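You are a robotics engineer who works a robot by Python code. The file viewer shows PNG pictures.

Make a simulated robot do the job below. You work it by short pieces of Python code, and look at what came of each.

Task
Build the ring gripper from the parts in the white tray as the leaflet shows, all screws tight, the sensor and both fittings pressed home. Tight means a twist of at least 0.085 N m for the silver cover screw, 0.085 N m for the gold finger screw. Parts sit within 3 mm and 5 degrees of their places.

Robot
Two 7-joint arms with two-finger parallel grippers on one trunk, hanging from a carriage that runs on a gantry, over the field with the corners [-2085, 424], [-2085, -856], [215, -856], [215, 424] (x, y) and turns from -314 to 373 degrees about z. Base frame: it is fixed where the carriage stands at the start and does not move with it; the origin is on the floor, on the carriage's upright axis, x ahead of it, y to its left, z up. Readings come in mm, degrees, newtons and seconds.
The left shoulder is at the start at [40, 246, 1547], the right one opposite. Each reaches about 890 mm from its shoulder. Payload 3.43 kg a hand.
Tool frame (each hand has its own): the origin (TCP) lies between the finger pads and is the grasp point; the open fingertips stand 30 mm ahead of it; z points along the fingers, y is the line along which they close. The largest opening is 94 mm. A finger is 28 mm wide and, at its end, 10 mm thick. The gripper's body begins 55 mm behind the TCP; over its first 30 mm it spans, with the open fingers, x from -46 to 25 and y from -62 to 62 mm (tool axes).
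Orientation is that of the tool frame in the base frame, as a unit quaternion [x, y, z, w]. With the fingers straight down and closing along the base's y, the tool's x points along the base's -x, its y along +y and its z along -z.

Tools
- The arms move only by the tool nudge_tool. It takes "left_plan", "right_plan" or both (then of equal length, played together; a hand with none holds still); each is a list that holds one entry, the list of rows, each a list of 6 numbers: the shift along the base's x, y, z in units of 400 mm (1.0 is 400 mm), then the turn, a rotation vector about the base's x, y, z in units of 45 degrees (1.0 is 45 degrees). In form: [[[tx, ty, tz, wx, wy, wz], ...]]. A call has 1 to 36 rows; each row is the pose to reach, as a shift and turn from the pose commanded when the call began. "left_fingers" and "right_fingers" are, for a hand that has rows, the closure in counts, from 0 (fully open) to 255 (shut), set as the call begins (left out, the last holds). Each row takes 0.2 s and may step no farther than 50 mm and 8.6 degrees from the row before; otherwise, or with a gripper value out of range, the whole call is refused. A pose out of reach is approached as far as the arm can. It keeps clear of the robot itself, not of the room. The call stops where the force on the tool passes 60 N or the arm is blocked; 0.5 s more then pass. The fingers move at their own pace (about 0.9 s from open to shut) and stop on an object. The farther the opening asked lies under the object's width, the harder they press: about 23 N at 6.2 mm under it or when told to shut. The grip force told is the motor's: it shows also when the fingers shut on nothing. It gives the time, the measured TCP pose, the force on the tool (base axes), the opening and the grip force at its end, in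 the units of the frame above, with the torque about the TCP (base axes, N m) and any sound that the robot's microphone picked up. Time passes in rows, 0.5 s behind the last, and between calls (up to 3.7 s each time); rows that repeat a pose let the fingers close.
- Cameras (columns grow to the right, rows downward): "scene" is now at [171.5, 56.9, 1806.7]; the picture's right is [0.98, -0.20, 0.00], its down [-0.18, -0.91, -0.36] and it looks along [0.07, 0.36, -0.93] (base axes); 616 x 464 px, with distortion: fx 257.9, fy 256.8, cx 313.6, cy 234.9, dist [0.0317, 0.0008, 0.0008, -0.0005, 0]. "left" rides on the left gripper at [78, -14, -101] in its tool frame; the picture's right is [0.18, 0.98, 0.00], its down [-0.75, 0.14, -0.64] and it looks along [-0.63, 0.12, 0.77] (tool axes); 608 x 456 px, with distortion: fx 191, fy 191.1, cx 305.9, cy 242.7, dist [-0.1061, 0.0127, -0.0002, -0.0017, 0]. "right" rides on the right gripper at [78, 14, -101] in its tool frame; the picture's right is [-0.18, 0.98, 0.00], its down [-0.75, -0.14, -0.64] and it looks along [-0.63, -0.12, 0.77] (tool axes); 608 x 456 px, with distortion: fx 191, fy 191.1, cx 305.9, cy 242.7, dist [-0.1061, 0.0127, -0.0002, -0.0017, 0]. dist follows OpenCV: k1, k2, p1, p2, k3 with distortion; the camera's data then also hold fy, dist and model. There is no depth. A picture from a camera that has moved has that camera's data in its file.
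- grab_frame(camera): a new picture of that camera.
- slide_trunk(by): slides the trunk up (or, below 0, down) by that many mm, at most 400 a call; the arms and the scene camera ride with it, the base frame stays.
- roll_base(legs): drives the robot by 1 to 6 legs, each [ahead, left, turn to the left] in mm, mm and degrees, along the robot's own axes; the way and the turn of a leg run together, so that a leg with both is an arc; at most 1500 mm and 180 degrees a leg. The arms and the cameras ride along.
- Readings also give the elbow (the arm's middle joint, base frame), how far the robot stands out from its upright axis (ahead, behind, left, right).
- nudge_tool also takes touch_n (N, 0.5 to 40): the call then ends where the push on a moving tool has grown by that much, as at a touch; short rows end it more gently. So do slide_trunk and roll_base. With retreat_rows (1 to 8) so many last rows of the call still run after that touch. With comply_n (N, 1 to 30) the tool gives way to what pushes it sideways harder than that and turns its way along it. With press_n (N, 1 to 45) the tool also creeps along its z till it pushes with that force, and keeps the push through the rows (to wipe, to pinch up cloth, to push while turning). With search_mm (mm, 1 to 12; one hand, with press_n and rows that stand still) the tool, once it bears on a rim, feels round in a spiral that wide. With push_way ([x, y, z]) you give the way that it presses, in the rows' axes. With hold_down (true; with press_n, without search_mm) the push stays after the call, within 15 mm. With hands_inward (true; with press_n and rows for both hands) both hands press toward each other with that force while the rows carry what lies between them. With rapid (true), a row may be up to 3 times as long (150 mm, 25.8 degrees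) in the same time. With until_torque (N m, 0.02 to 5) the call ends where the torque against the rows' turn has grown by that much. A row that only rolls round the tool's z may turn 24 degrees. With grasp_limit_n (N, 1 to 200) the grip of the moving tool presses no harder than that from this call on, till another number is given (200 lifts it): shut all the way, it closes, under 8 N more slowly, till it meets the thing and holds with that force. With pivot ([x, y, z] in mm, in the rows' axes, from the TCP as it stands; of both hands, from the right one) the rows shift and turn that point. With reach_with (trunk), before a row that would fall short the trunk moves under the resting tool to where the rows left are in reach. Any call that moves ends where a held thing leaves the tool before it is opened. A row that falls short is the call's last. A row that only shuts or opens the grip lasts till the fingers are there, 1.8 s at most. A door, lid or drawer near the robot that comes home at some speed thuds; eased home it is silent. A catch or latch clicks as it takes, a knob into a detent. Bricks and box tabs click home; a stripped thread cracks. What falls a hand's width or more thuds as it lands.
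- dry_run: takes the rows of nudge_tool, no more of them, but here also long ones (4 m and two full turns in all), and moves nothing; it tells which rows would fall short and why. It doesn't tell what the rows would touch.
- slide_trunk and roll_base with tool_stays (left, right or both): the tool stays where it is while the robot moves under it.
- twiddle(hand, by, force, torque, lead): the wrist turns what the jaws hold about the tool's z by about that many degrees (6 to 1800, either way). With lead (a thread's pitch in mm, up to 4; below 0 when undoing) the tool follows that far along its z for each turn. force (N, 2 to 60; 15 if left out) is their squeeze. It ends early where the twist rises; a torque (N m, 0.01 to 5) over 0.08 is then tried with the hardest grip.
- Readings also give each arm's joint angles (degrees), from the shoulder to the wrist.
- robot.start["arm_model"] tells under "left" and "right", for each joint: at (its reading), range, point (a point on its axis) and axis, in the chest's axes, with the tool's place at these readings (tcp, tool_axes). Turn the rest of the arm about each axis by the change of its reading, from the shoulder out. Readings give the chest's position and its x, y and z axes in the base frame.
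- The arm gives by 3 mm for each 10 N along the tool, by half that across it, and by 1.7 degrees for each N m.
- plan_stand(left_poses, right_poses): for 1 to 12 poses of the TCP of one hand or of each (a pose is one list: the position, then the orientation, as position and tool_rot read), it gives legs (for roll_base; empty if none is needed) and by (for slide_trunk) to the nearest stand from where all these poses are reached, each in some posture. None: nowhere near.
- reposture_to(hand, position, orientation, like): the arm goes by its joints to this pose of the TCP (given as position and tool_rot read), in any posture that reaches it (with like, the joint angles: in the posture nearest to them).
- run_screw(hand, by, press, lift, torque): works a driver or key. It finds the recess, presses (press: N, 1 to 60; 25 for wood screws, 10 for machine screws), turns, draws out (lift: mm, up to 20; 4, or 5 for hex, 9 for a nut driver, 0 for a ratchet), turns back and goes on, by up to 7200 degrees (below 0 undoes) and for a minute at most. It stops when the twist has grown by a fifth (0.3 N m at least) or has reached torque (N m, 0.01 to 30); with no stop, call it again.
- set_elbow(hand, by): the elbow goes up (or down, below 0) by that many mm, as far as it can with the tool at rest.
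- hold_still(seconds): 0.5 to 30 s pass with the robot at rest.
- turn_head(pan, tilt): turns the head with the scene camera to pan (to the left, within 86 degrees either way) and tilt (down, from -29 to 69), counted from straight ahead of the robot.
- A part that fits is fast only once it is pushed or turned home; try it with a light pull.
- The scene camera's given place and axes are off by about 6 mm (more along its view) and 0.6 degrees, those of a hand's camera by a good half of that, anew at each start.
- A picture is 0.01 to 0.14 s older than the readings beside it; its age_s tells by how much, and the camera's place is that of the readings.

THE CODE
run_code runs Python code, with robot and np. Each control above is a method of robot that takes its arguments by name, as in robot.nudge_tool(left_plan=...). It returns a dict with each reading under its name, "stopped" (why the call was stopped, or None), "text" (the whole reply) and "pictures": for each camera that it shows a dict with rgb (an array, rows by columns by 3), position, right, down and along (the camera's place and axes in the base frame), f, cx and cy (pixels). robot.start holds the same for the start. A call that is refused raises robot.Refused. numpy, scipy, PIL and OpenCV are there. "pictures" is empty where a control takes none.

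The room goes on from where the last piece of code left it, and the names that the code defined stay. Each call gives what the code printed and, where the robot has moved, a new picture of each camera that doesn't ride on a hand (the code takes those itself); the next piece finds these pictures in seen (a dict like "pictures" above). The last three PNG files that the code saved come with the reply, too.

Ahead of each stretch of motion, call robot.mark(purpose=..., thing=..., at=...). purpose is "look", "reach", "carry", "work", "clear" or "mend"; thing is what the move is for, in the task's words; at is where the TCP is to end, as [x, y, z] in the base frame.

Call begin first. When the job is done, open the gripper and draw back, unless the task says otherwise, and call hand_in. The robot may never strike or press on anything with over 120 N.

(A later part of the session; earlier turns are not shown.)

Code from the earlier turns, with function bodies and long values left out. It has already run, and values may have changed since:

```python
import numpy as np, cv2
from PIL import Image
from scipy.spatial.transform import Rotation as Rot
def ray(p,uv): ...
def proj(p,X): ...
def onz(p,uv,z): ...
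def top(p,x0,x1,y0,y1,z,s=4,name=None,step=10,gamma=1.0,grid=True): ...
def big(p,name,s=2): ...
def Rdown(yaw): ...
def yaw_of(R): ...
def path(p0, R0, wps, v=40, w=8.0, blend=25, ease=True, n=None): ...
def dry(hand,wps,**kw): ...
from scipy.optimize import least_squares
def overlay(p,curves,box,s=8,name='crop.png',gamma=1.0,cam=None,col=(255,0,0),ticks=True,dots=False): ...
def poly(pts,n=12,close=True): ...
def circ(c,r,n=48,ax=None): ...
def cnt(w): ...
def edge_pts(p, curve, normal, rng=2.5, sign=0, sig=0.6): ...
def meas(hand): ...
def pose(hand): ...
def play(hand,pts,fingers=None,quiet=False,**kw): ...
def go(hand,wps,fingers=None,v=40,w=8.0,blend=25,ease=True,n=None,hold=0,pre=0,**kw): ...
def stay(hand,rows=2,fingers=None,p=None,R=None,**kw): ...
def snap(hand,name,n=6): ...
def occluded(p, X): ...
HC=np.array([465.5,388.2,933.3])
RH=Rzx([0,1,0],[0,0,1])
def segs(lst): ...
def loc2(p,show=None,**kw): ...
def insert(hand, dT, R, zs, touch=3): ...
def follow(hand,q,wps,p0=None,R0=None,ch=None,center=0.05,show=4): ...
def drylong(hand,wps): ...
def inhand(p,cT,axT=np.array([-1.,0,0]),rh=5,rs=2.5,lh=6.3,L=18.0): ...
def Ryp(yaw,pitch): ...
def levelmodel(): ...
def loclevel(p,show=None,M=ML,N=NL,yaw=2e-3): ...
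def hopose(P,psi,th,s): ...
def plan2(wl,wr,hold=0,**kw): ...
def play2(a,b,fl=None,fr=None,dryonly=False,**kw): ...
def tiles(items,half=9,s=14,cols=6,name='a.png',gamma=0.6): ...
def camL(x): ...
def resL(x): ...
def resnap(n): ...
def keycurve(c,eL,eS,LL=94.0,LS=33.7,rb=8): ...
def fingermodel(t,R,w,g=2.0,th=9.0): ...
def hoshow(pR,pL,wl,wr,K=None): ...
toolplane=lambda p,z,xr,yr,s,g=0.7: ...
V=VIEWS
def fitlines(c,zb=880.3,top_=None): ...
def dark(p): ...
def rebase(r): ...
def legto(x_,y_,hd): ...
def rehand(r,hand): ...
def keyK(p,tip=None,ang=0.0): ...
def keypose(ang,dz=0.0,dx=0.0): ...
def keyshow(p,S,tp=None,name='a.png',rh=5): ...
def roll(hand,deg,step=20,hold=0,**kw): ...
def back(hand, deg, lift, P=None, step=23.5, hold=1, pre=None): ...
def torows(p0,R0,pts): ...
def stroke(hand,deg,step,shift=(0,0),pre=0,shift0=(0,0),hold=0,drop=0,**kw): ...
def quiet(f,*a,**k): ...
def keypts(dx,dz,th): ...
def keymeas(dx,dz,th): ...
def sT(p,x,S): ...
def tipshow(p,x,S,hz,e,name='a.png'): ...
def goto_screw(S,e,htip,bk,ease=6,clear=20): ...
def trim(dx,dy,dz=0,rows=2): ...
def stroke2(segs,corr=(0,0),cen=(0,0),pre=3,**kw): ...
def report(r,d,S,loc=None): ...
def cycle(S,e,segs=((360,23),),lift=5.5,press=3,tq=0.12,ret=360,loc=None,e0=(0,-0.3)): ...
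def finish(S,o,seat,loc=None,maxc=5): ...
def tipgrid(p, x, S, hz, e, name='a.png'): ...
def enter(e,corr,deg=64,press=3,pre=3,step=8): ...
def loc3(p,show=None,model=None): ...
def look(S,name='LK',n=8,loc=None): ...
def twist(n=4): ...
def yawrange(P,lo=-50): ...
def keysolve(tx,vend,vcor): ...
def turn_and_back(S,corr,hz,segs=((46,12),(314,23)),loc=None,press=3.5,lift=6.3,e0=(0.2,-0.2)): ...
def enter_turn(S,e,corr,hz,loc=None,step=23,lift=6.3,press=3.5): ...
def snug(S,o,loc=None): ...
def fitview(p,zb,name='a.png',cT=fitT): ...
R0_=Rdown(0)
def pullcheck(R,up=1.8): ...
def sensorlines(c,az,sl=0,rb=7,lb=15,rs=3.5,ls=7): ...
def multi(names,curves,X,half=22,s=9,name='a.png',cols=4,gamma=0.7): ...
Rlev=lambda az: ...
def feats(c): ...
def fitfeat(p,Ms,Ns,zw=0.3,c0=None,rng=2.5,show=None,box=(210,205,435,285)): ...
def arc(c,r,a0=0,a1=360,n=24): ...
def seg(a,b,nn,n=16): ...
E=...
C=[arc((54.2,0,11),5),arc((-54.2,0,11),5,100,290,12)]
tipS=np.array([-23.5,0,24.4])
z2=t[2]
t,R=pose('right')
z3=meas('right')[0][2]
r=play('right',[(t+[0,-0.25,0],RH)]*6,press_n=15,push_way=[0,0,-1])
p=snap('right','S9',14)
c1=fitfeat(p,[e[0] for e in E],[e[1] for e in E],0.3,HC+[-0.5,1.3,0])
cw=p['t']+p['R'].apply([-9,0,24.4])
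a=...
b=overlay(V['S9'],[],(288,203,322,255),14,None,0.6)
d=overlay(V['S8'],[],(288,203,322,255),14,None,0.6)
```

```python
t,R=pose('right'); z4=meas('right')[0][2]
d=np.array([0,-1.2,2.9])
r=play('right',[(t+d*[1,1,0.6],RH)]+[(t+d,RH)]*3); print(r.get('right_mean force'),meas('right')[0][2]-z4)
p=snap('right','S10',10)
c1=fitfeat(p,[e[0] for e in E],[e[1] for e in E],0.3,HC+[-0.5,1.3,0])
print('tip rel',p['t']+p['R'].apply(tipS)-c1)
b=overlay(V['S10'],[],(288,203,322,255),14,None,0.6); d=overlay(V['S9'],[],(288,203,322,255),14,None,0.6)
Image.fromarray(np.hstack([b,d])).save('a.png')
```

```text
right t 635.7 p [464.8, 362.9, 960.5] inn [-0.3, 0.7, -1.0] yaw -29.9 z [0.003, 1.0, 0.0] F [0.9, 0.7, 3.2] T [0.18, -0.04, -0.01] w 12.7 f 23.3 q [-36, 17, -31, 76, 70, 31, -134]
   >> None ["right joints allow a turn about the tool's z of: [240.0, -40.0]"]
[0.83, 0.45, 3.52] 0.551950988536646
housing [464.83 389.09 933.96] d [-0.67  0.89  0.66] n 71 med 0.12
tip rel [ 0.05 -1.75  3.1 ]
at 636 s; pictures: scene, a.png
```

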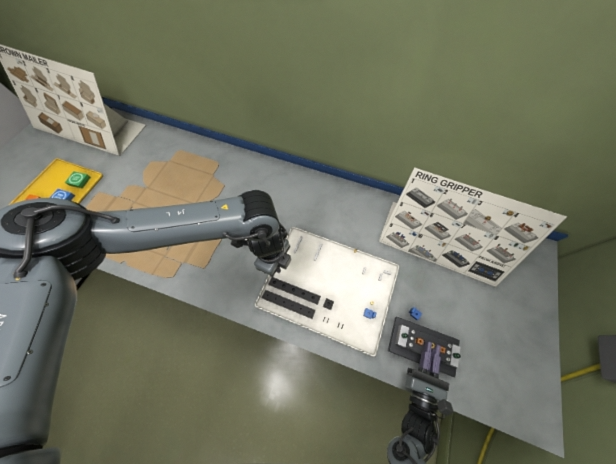

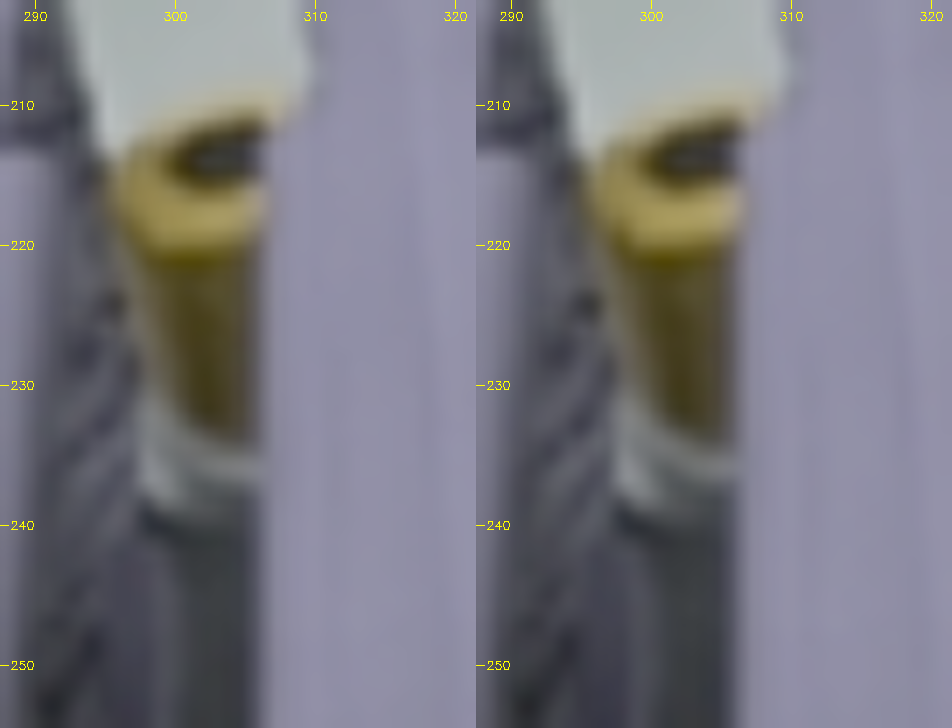

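```python
t,R=pose('right')
r=play('right',[(t+[0,0,1.5],RH)]+[(t+[0,0,2.2],RH)]*3); print(r.get('right_mean force'),meas('right')[0][2]-z4)
p=snap('right','S11',10)
c1=fitfeat(p,[e[0] for e in E],[e[1] for e in E],0.3,HC+[-0.5,1.3,0])
print('tip rel',p['t']+p['R'].apply(tipS)-c1)
b=overlay(V['S11'],[],(288,203,322,255),14,None,0.6); d=overlay(V['S9'],[],(288,203,322,255),14,None,0.6)
Image.fromarray(np.hstack([b,d])).save('a.png')
def bluelines(h,az,zb=None):
    # h: hole centre on the block's top
    ex=np.array([np.cos(np.radians(az)),np.sin(np.radians(az)),0]); ey=np.array([-ex[1],ex[0],0]); ez=np.array([0,0,1.]); h=np.array(h,float)
    f=lambda x,y,z:h+x*ex+y*ey+z*ez; a=12.75
    return [poly([f(a,a,0),f(a,-a,0),f(-a,-a,0),f(-a,a,0)],24),poly([f(a,a,-14.3),f(a,-a,-14.3),f(-a,-a,-14.3),f(-a,a,-14.3)],24),circ(h,2.9),poly([f(13,9,16),f(21,9,16),f(21,-9,16),f(13,-9,16)],15)]
hB=onz(V['S1'],(385,135.3),894.6); print(hB)
multi(['S1','S2','S0','FB1'],bluelines(hB,163),hB,half=42,s=7,name='b.png',cols=2)
```

```text
right t 636.6 p [464.8, 362.8, 962.3] inn [-0.2, -0.7, -1.4] yaw 94.6 z [-0.001, 1.0, -0.011] F [1.7, 2.3, -4.1] T [-0.05, -0.01, -0.03] w 12.7 f 22.4 q [-37, 18, -31, 77, 70, 30, -135]
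   >> None ["right joints allow a turn about the tool's z of: [240.0, -40.0]"]
[2.27, 1.65, -4.89] 0.7582784165666681
housing [464.66 388.79 935.35] d [-0.84  0.59  2.05] n 70 med 0.12
tip rel [ 0.14 -1.88  3.15]
[427.75 474.27 894.6 ]
at 637 s; pictures: scene, a.png, b.png
```

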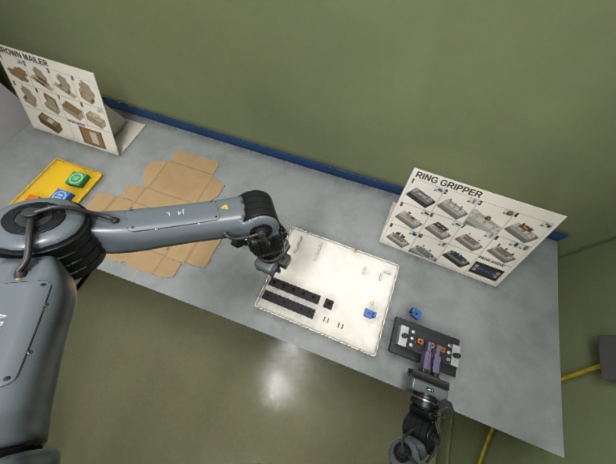

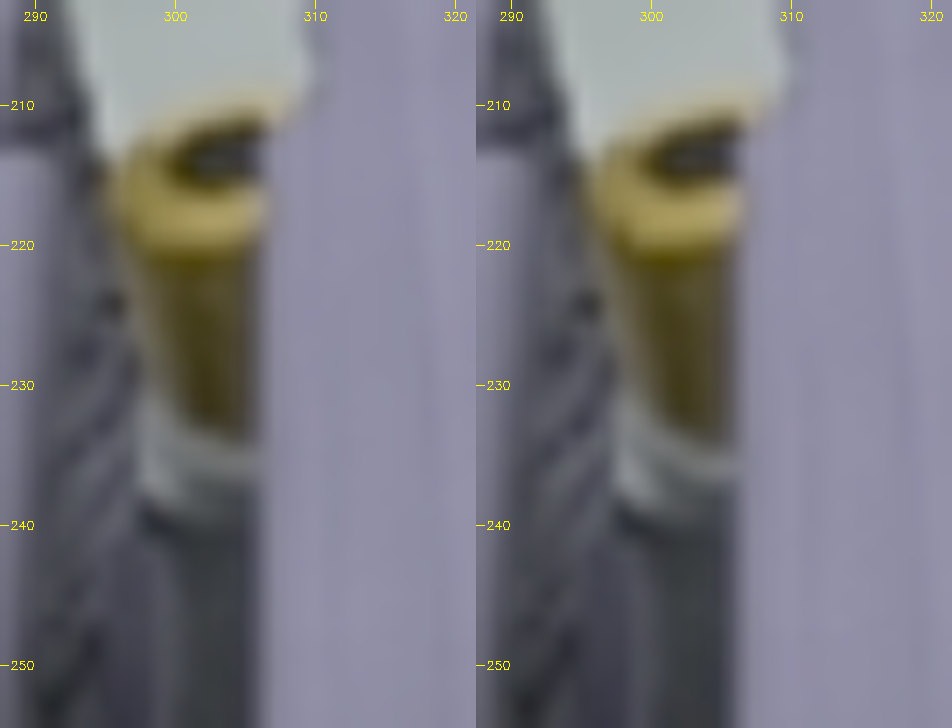

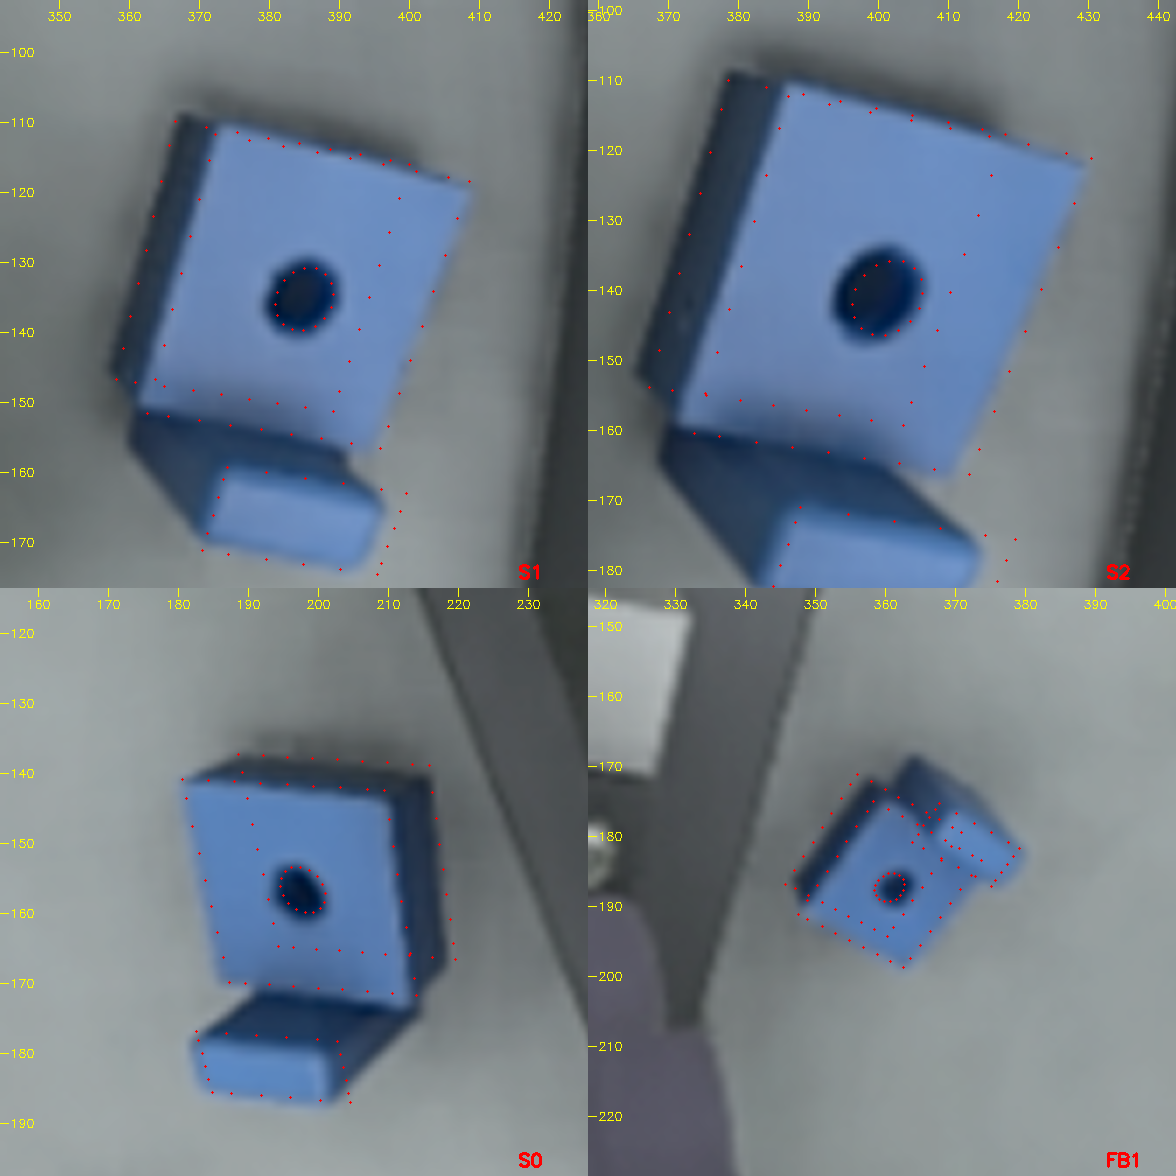

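```python
def bluemodel(a=13.0,b=12.0,hole=True,blade=True,rh=3.3,hb=16):
    L=[seg((-a,-b+2,0),(-a,b-2,0),(-1,0),12),seg((-a+2,b,0),(a-3,b,0),(0,1),12),seg((-a+2,-b,0),(a-3,-b,0),(0,-1),12)]
    if hole: L.append(arc((0,0,0),rh,n=16))
    if blade: L+=[seg((21,-6,hb),(21,6,hb),(1,0),8),seg((13,-6,hb),(13,6,hb),(-1,0),8),seg((15,8,hb),(19,8,hb),(0,1),4),seg((15,-8,hb),(19,-8,hb),(0,-1),4)]
    return np.concatenate([l[0] for l in L]),np.concatenate([l[1] for l in L])
def fitblue(p,h,az,model=None,rng=2.0,zw=5,mask=None,show=False):
    M,N=model or bluemodel(); x=np.r_[h,az]
    tf=lambda x,M:Rot.from_euler('z',x[3],degrees=True).apply(M)+x[:3]
    for it in range(5):
        Nw=Rot.from_euler('z',x[3],degrees=True).apply(N); X=tf(x,M); Q,w,ok=edge_pts(p,X,Nw,rng if it<2 else 1.1); ok&=w>1.5
        if mask is not None: ok&=mask(X)
        d=ray(p,proj(p,Q[ok])); W=np.sqrt(np.clip(w[ok]/10,0,1)); Mo,No=M[ok],Nw[ok]
        def res(y):
            Xm=tf(y,Mo); Y=p['position']+d*((Xm[:,2]-p['position'][2])/d[:,2])[:,None]
            return np.r_[((Y-Xm)*No).sum(1)*W,(y[2]-h[2])*zw]
        s=least_squares(res,x,loss='cauchy',f_scale=0.25); x=s.x
    print('blue',x.round(2),'n',ok.sum(),'med %.2f'%np.median(np.abs(s.fun)))
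    if show: return x,tf(x,M)[ok]
    return x
def bluelines(h,az,a=13.0,b=12.0):
    ex=np.array([np.cos(np.radians(az)),np.sin(np.radians(az)),0]); ey=np.array([-ex[1],ex[0],0]); ez=np.array([0,0,1.]); h=np.array(h,float)
    f=lambda x,y,z:h+x*ex+y*ey+z*ez
    return [poly([f(a,b,0),f(a,-b,0),f(-a,-b,0),f(-a,b,0)],24),poly([f(a,b,-14.3),f(a,-b,-14.3),f(-a,-b,-14.3),f(-a,b,-14.3)],24),circ(h,3.3),poly([f(13,8,16),f(21,8,16),f(21,-8,16),f(13,-8,16)],15)]
for n in ['S1','S2','S3','S0','FC4','FB1']:
    print(n,end=' '); xb=fitblue(V[n],hB,161)
xb=fitblue(V['S2'],hB,161)
multi(['S1','S2','S0','FB1'],bluelines(xb[:3],xb[3]),xb[:3],half=46,s=7,name='b.png',cols=2)
hA=np.array([277.5,421.8,898.4])
for n in ['S4','S5','S7']:
    print(n,end=' '); xa=fitblue(V[n],hA,-1)
multi(['S4','S7'],bluelines(hA,-1),hA,half=25,s=10,name='a.png',cols=2)
```

```text
S1 blue [427.59 474.06 894.6  159.23] n 60 med 0.18
S2 blue [428.22 475.55 894.61 162.18] n 69 med 0.28
S3 blue [429.33 475.91 894.6  162.6 ] n 69 med 0.25
S0 blue [427.26 474.99 894.61 158.31] n 64 med 0.34
FC4 blue [428.1  474.96 894.6  161.92] n 61 med 0.28
FB1 blue [427.   474.83 894.6  160.12] n 50 med 0.33
blue [428.22 475.55 894.61 162.18] n 69 med 0.28
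S4 blue [278.75 422.5  898.4   -0.87] n 47 med 0.21
S5 blue [277.06 422.64 898.4   -0.4 ] n 48 med 0.35
S7 blue [276.22 422.45 898.4    1.7 ] n 48 med 0.45
at 637 s; pictures: b.png, a.png
```

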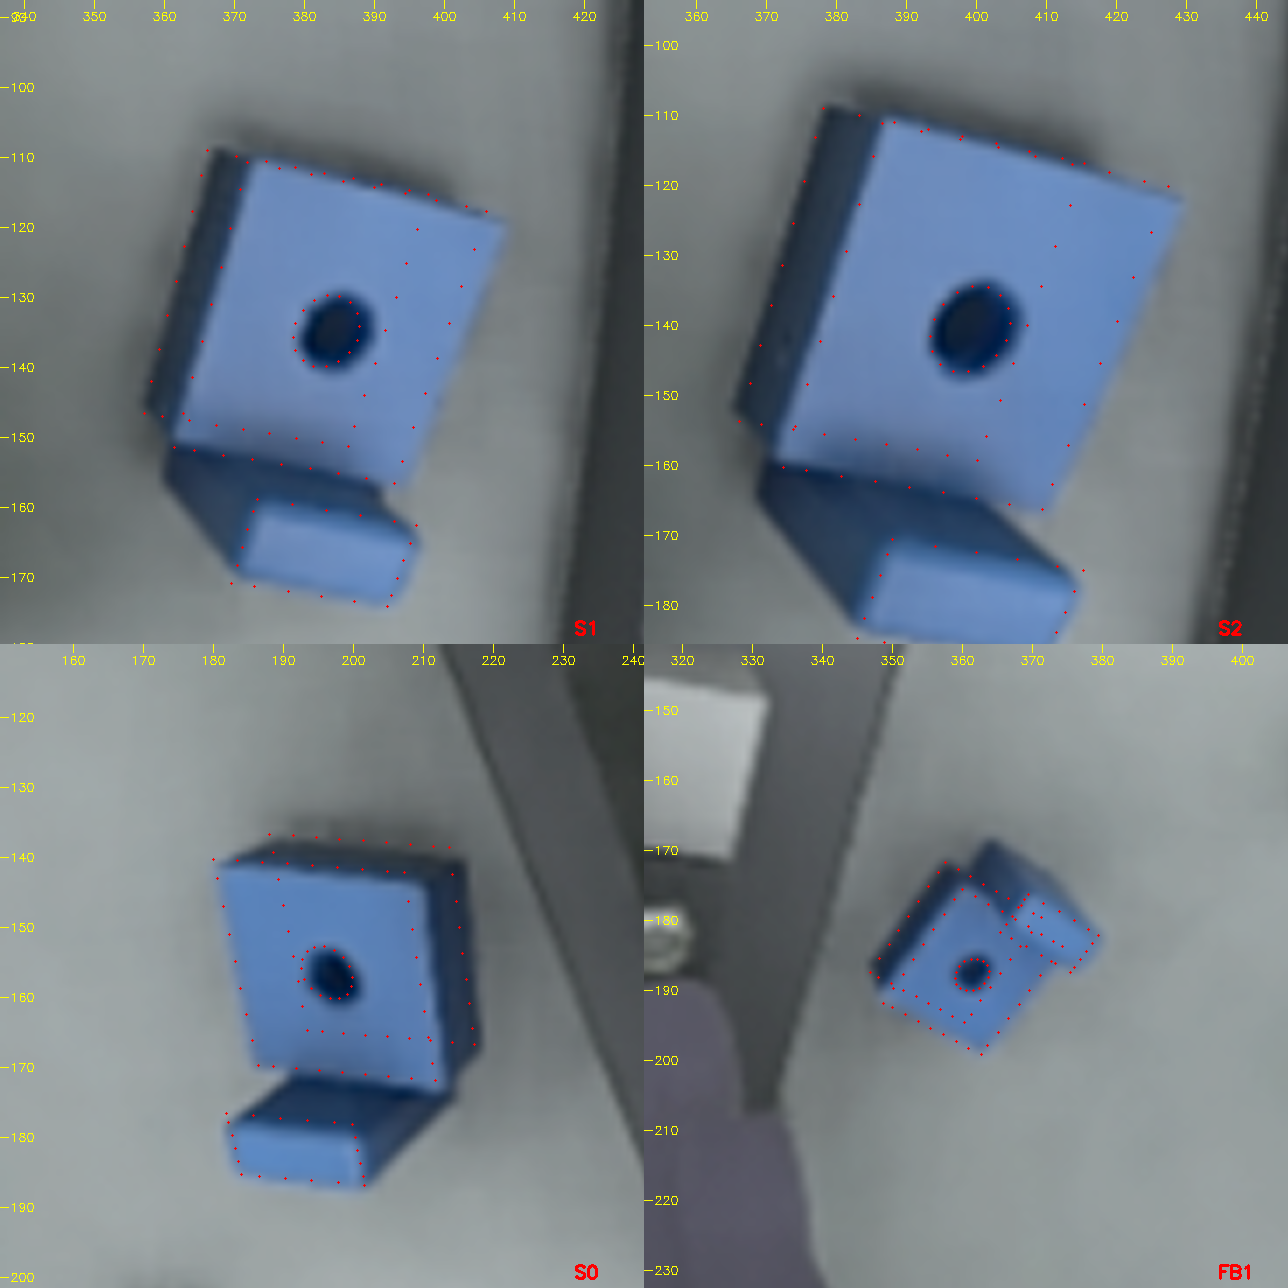

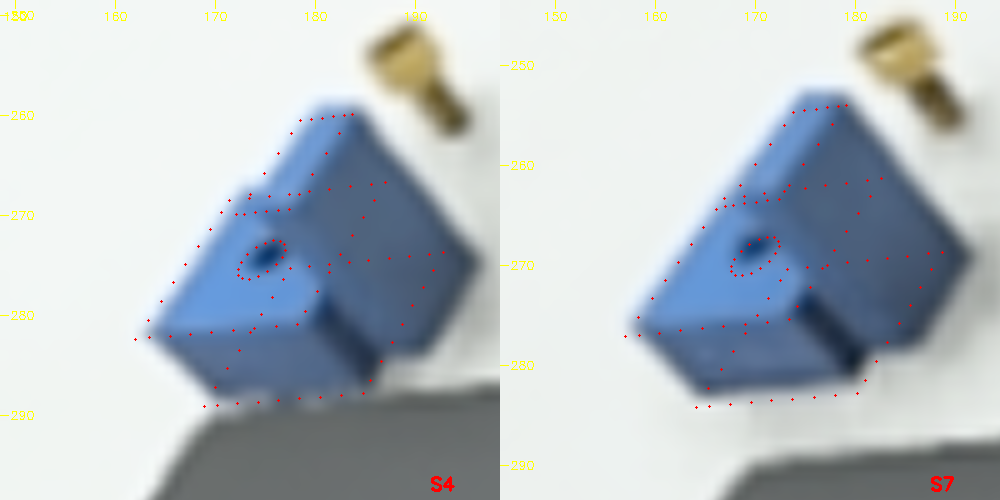

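```python
hB=np.array([427.8,474.6,894.6]); azB=160.5; RB=Rdown(azB-180)
PB=hB-RB.apply([3,0,19.2]); print(PB)
print(onz(V['S1'],(425.5,105),880.3),onz(V['S1'],(416,195),880.3),onz(V['S1'],(432,105),890),onz(V['S1'],(422,205),890))
t,R=pose('right')
wps=[(t+[0,0,30],RH),(np.array([460,385,1015.]),Ryp(90,55)),(np.array([445,430,1015.]),Ryp(80,5)),(PB+[0,0,60],RB),(PB+[0,0,36],RB)]
dry('right',wps)
wps2=[(t+[0,0,30],RH),(np.array([460,385,1015.]),Ryp(90,55)),(np.array([445,430,1015.]),Ryp(60,15)),(PB+[0,0,60],RB),(PB+[0,0,36],RB)]
dry('right',wps2)
top(V['S1'],380,480,420,510,885,s=8,name='a.png');
```

```text
[424.97 475.6  913.8 ]
[441.21 439.72 880.3 ] [368.67 438.47 880.3 ] [441.96 440.24 890.  ] [363.29 436.55 890.  ]
27 rows: every row is in reach
24 rows: every row is in reach
at 637 s; pictures: scene, a.png
```

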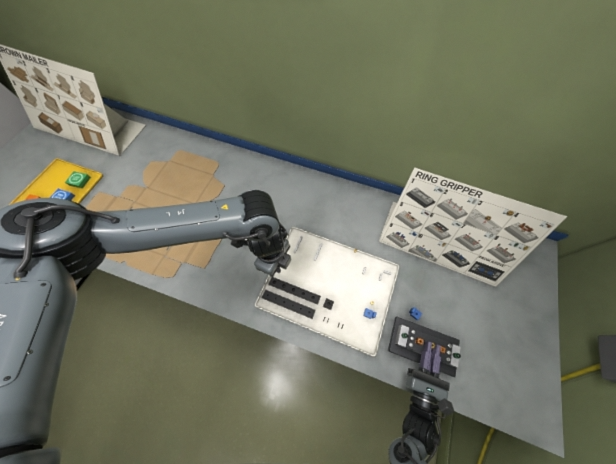

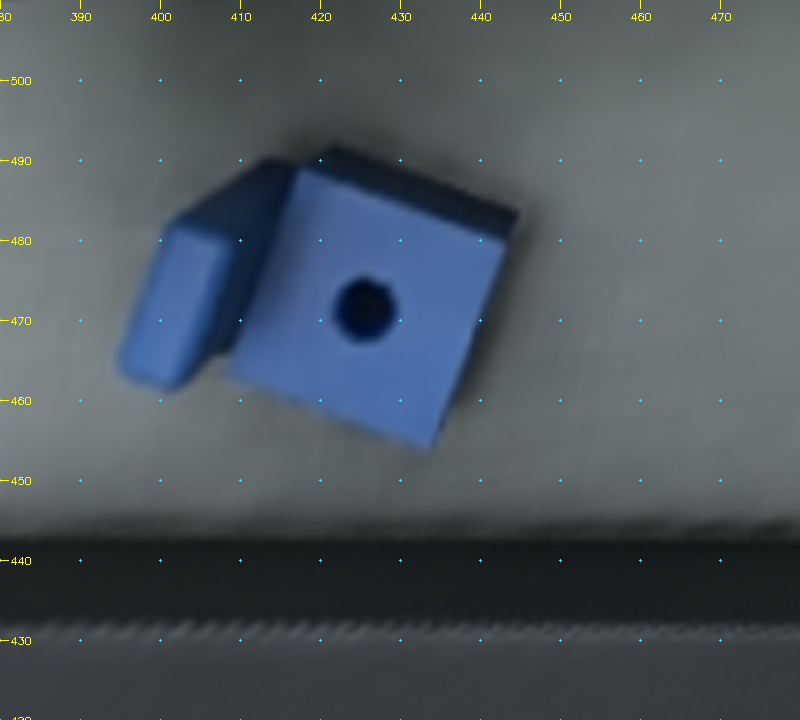

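```python
t,R=pose('right')
robot.mark(purpose='clear',thing='yellow sensor',at=[float(t[0]),float(t[1]),float(t[2]+30)])
r=play('right',[(t-[0,0,0.9],RH)]*3,cnt(21),quiet=True); print(r['right_grip_width'],r['right_wrist_force'])
PB=hB-RB.apply([3,0,20.2])
t,R=pose('right')
pts=path(t,R,[(t+[0,0,32],RH),(np.array([460,385,1015.]),Ryp(90,55)),(np.array([445,430,1015.]),Ryp(60,15)),(PB+[0,0,62],RB),(PB+[0,0,30],RB)])
r=play('right',pts[:3],quiet=True)
robot.mark(purpose='reach',thing='blue finger',at=PB.tolist())
r=play('right',pts[3:]+pts[-1:]*2,cnt(35))
p=snap('right','B1',10); big(p,'a.png')
MB=bluemodel(12.8,12.7)
xb=fitblue(p,hB,azB,MB,mask=lambda X:~occluded(p,X))
multi(['B1'],bluelines(xb[:3],xb[3],12.8,12.7),xb[:3],half=50,s=9,name='b.png',cols=1)
print('in tool',p['R'].inv().apply(xb[:3]-p['t']))
```

```text
20.8 [0.0, 0.5, 0.2]
right t 643.8 p [424.8, 475.7, 944.2] inn [-0.5, 0.3, -1.5] yaw -19.5 z [0.001, -0.0, -1.0] F [0.2, -0.8, 0.8] T [0.0, 0.01, 0.01] w 34.5 f 0.1 q [-13, -4, 12, 102, 28, -88, -91]
   >> None ["right joints allow a turn about the tool's z of: [310.0, -180.0]"]
blue [427.78 474.49 894.61 160.45] n 52 med 0.18
in tool [ 3.19  0.18 49.56]
at 644 s; pictures: scene, a.png, b.png
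```

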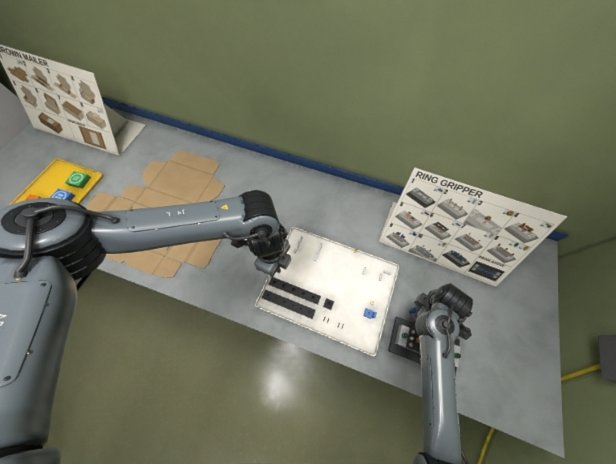

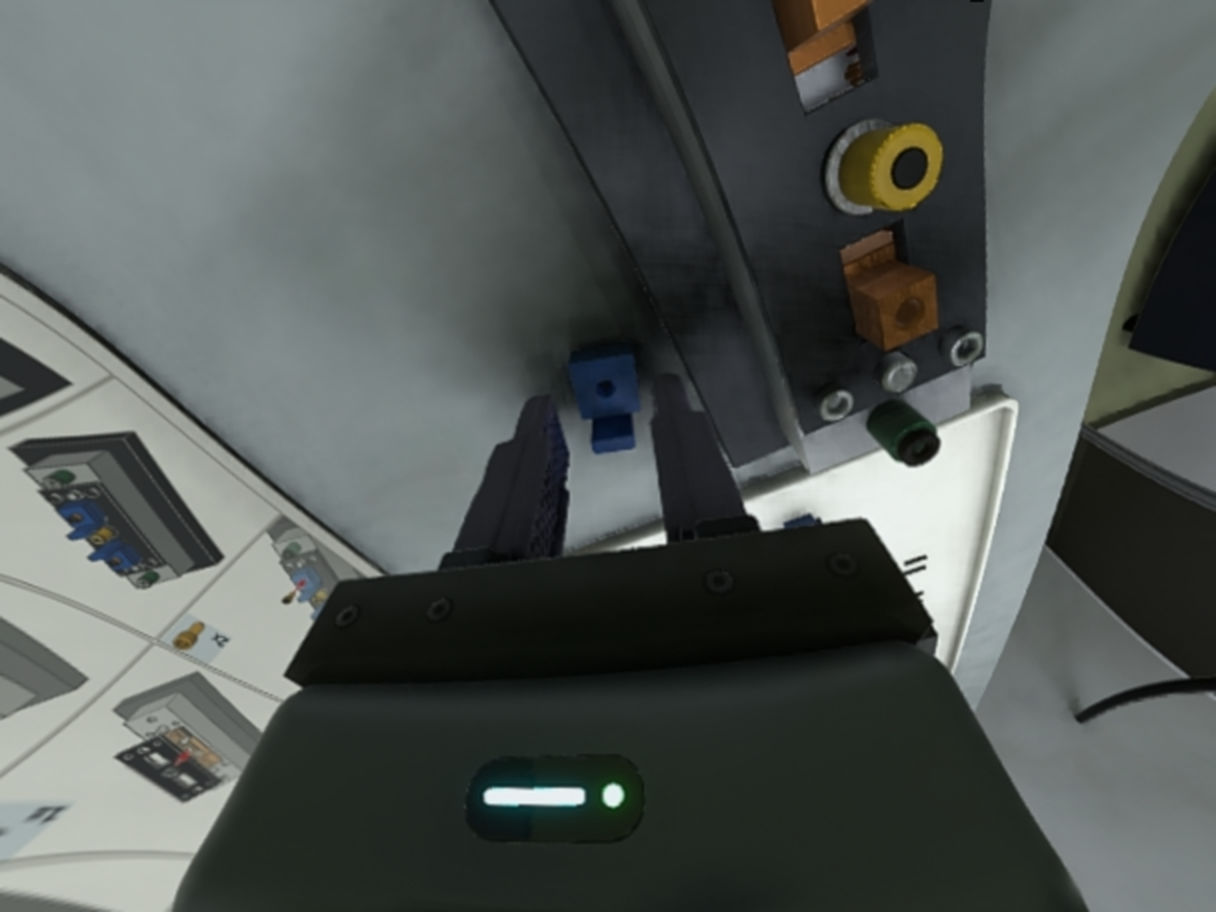

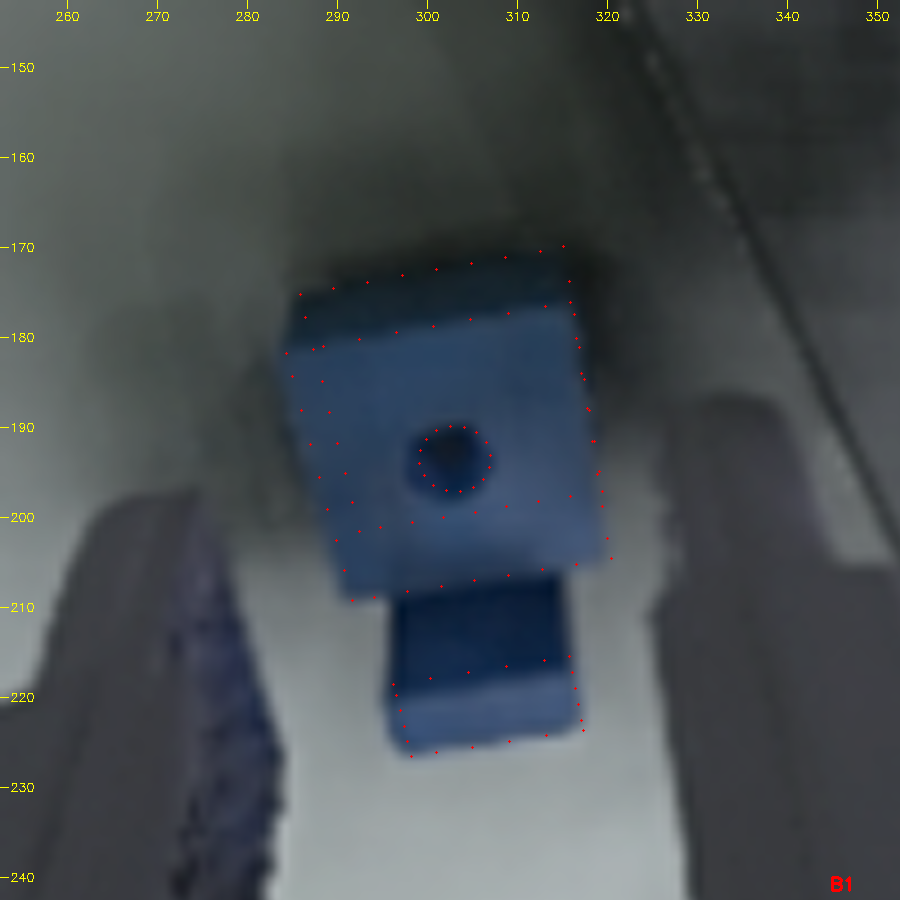

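```python
t,R=pose('right')
r=go('right',[(np.array([t[0]+0.1,t[1]-0.1,914.9]),RB)],v=12)
r=stay('right',3,255)
p=snap('right','B2',12)
h0=p['t']+p['R'].apply([3,0,20.2]); h0[2]=894.6
MB2=bluemodel(12.8,12.7)
def maskin(p):
    return lambda X:np.abs(p['R'].inv().apply(X-p['t'])[:,1])<9.5
xb=fitblue(p,h0,yaw_of(p['R'])+180,MB2,mask=maskin(p))
multi(['B2'],bluelines(xb[:3],xb[3],12.8,12.7),xb[:3],half=45,s=10,name='b.png',cols=1,gamma=0.55)
print('in tool',p['R'].inv().apply(xb[:3]-p['t']))
```

```text
right t 645.1 p [424.5, 475.7, 914.6] inn [-1.1, 0.2, -0.8] yaw -19.5 z [0.001, -0.0, -1.0] F [0.8, -0.1, -0.4] T [-0.02, 0.01, 0.0] w 34.5 f 0.1 q [-12, -6, 15, 97, 26, -83, -93]
   >> None ["right joints allow a turn about the tool's z of: [70.0, -220.0]"]
right t 646.3 p [424.3, 475.8, 914.5] inn [-0.9, 0.2, -0.5] yaw -19.4 z [0.001, -0.0, -1.0] F [0.0, 0.3, -0.8] T [-0.01, -0.01, 0.03] w 25.4 f 22.6 q [-12, -6, 15, 97, 26, -83, -93]
   >> None ["right joints allow a turn about the tool's z of: [70.0, -220.0]"]
blue [427.84 474.23 894.6  159.6 ] n 37 med 0.13
in tool [ 3.8   0.28 19.91]
at 646 s; pictures: scene, b.png
```

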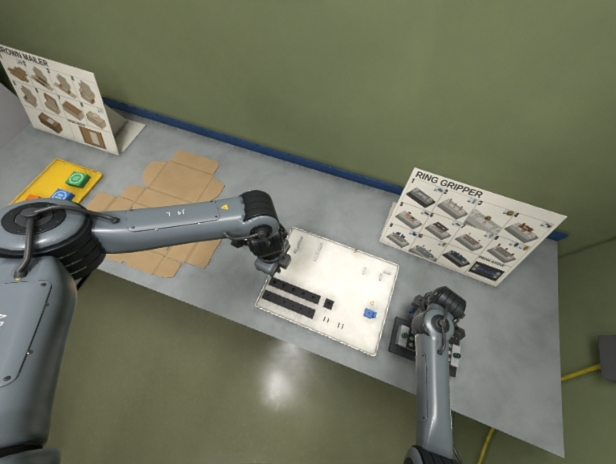

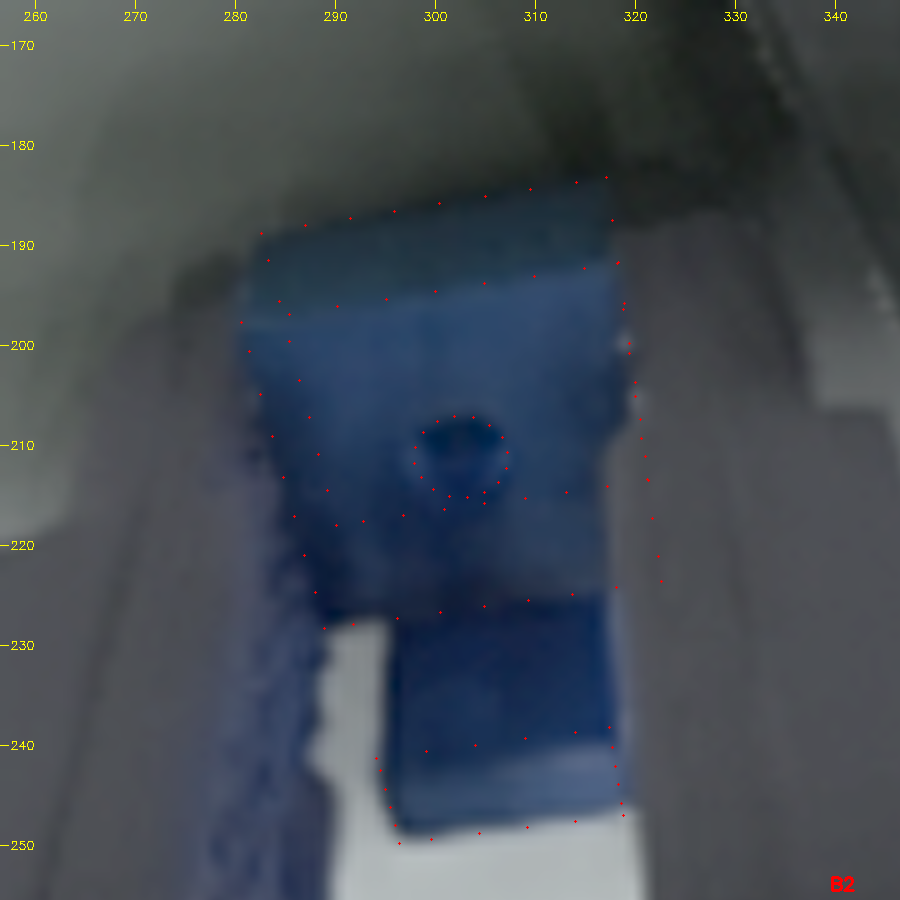

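```python
t,R=pose('right'); bT=np.array([3.8,0.1,34.2])
PR=HC+[33.2,0,16.5]; Q=PR-R0_.apply(bT)
robot.mark(purpose='carry',thing='blue finger',at=(Q-[0,0,9]).tolist())
r=go('right',[(t+[0,2,75],RB),(Q+[-8,10,44],R0_),(Q+[0,0,40],R0_)],blend=25,hold=2)
p=snap('right','B3',12); big(p,'a.png')
x=loc2(p,'c.png')
top(p,x[0]+20,x[0]+48,x[1]-14,x[1]+14,x[2]+16.5,s=25,name='b.png',step=2,gamma=0.7);
```

```text
right t 648.2 p [495.0, 388.1, 1024.4] inn [0.2, -0.5, 1.5] yaw 0.0 z [-0.001, 0.0, -1.0] F [-0.7, -0.2, -2.0] T [-0.04, 0.01, -0.01] w 25.4 f 23.2 q [-28, -8, 22, 126, 26, -98, -120]
   >> None ["right joints allow a turn about the tool's z of: [310.0, -30.0]"]
housing [465.84 388.32 933.34  -1.5 ] n 179 med 0.14
at 648 s; pictures: scene, a.png, c.png, b.png
```

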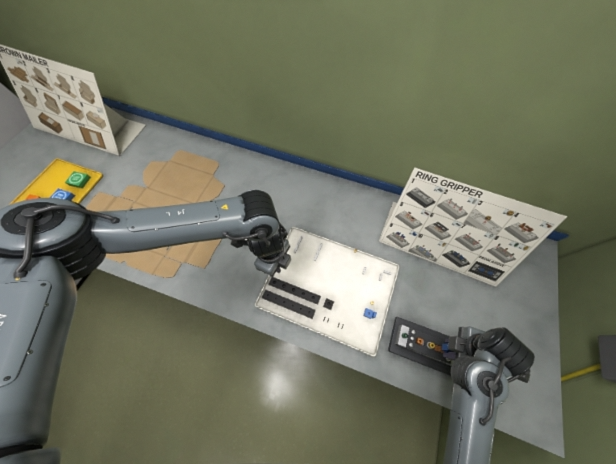

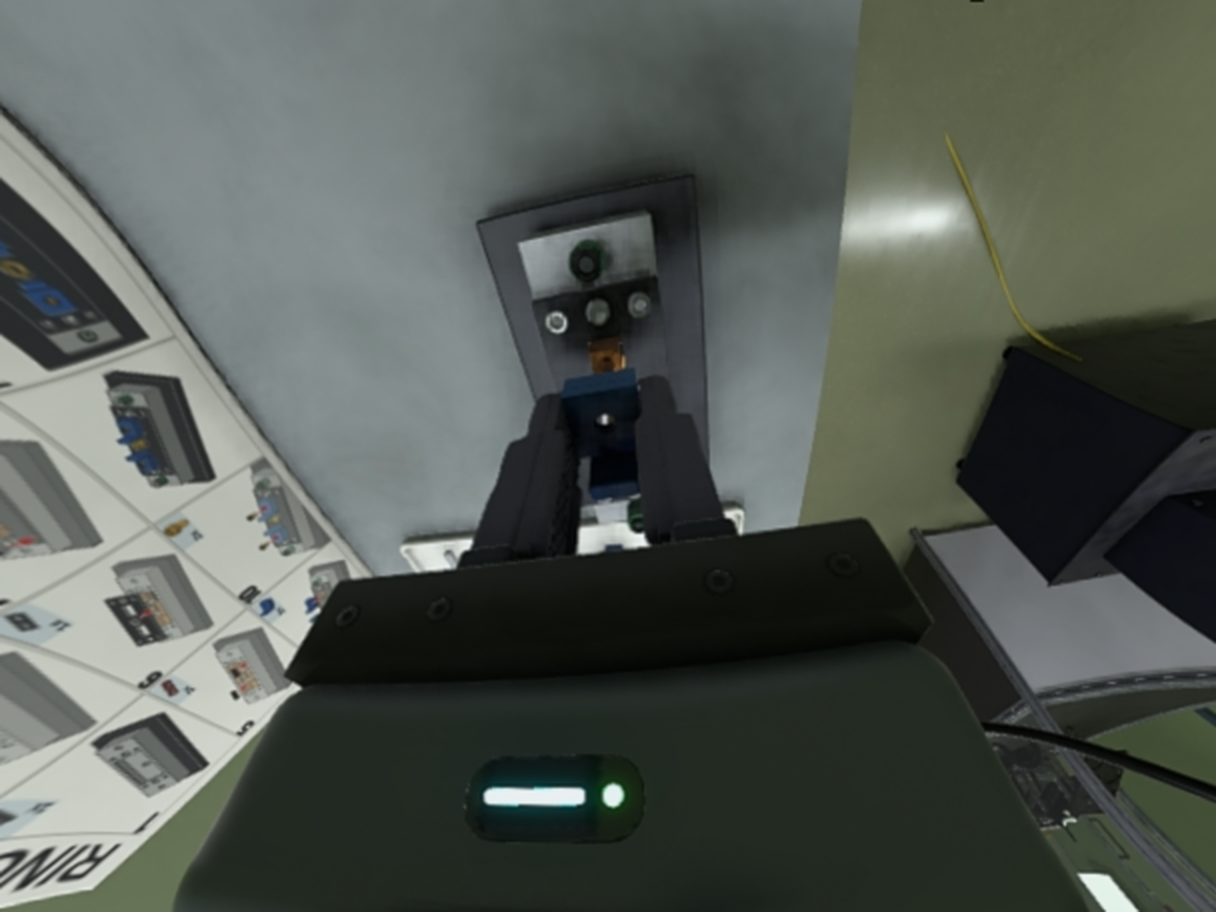

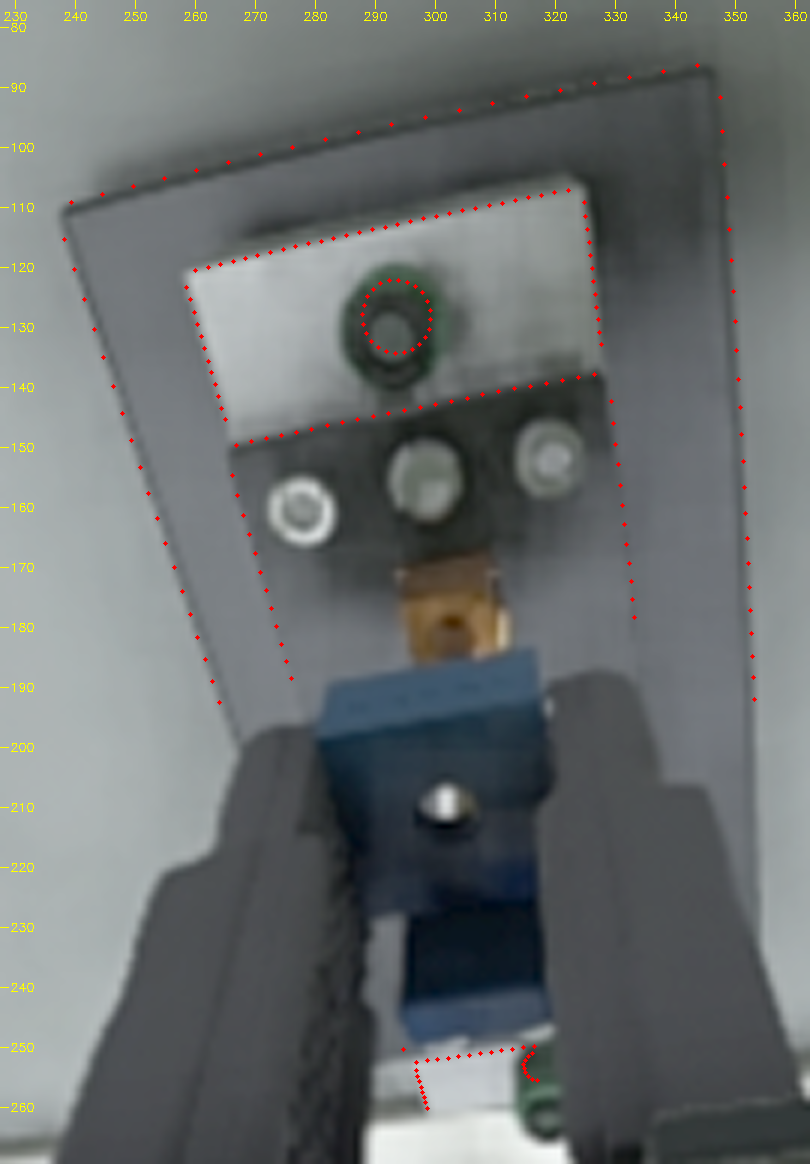

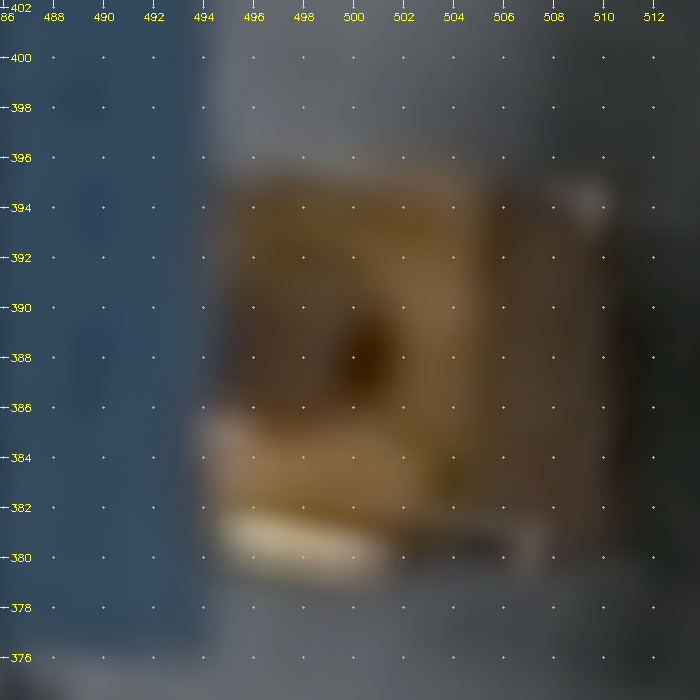

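```python
def postlines(c): return [poly([c+[7*a,7*b,0] for a,b in ((1,1),(1,-1),(-1,-1),(-1,1))],24),circ(c,3.3)]
ims=[]
for n in ['S4','S7','S11']:
    q=V[n]; c1=quiet(fitfeat,q,[e[0] for e in E],[e[1] for e in E],0.3,HC+[0,1.3,0]); c2=quiet(fitfeat,q,[e[0] for e in C],[e[1] for e in C],0.3,c1,rng=1.8); cc=(c1+c2)/2
    P_=cc+[32.9,0,17.0]; u,v=proj(q,P_); ims.append(overlay(q,postlines(P_),(u-14,v-12,u+15,v+13),14,None,0.7,dots=True)[:336,:392])
q=V['B3'];P_=x[:3]+[32.9,0,17.0]; u,v=proj(q,P_); ims.append(overlay(q,postlines(P_),(u-14,v-12,u+15,v+13),14,None,0.7,dots=True)[:336,:392])
for n in ['S0','B1']:
    q=V[n]; xq=loc2(q); P_=xq[:3]+[-33.9,0,17.0]; u,v=proj(q,P_); ims.append(overlay(q,postlines(P_),(u-28,v-24,u+29,v+25),7,None,0.7,dots=True)[:336,:392])
Image.fromarray(np.vstack([np.hstack(ims[:3]),np.hstack(ims[3:])])).save('a.png')
```

```text
housing [465.5  387.96 934.32   0.55] n 153 med 0.10
housing [465.62 387.54 934.11   1.09] n 115 med 0.07
at 648 s; pictures: a.png
```

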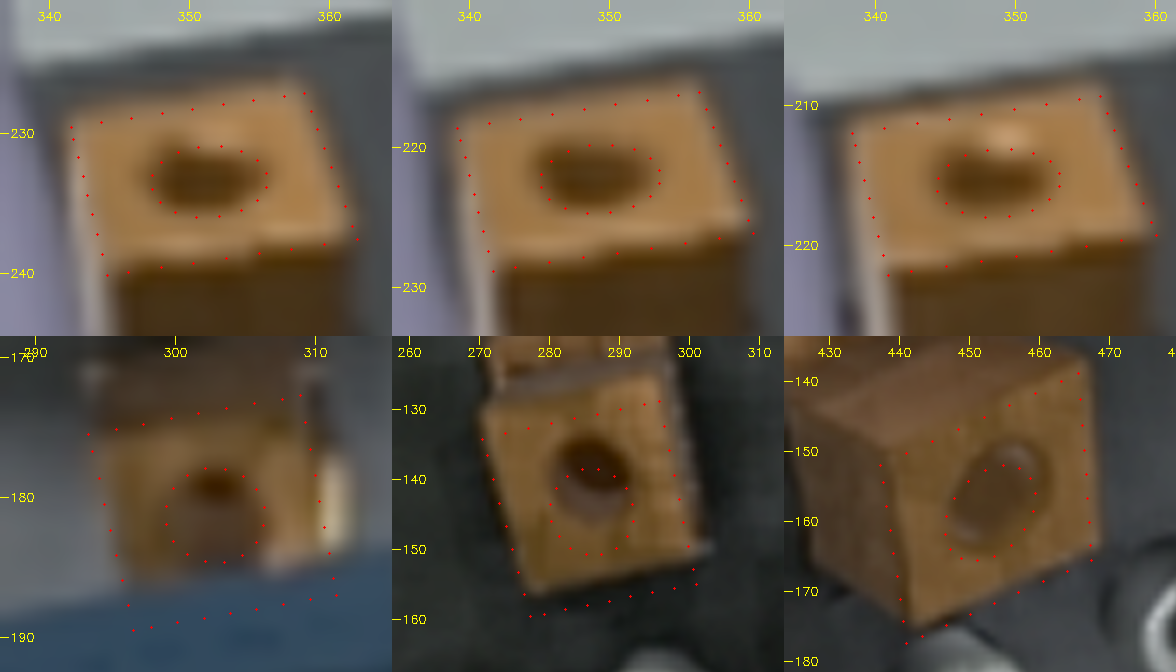

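```python
postR=np.array([32.5,0.1,17.1]); postL=np.array([-32.3,-0.1,17.1])
Q=x[:3]+postR+[0,0,2.2]-R0_.apply(bT)
r=go('right',[(Q,R0_)],v=14,hold=2)
p=snap('right','B4',12)
x=loc2(p,'c.png',hole=False)
xb=fitblue(p,p['t']+p['R'].apply([3.8,0.1,19.9]),yaw_of(p['R'])+180,MB2,mask=maskin(p))
print('hole in tool',p['R'].inv().apply(xb[:3]-p['t']))
print('bottom rel post',p['t']+p['R'].apply(bT)-x[:3]-postR)
multi(['B4'],bluelines(xb[:3],xb[3],12.8,12.7),xb[:3],half=45,s=10,name='b.png',cols=1,gamma=0.55)
```

```text
right t 649.7 p [494.6, 388.4, 986.7] inn [0.1, -0.7, -0.5] yaw -0.0 z [0.001, 0.001, -1.0] F [-0.3, 0.3, -0.8] T [-0.01, 0.01, 0.02] w 25.4 f 23.0 q [-26, -12, 24, 120, 26, -91, -123]
   >> None ["right joints allow a turn about the tool's z of: [320.0, 0.0]"]
housing [465.23 388.82 933.51  -2.87] n 143 med 0.10
blue [498.16 388.   966.81 180.58] n 36 med 0.12
hole in tool [ 3.56  0.38 19.91]
bottom rel post [ 0.68 -0.63  1.92]
at 650 s; pictures: scene, c.png, b.png
```

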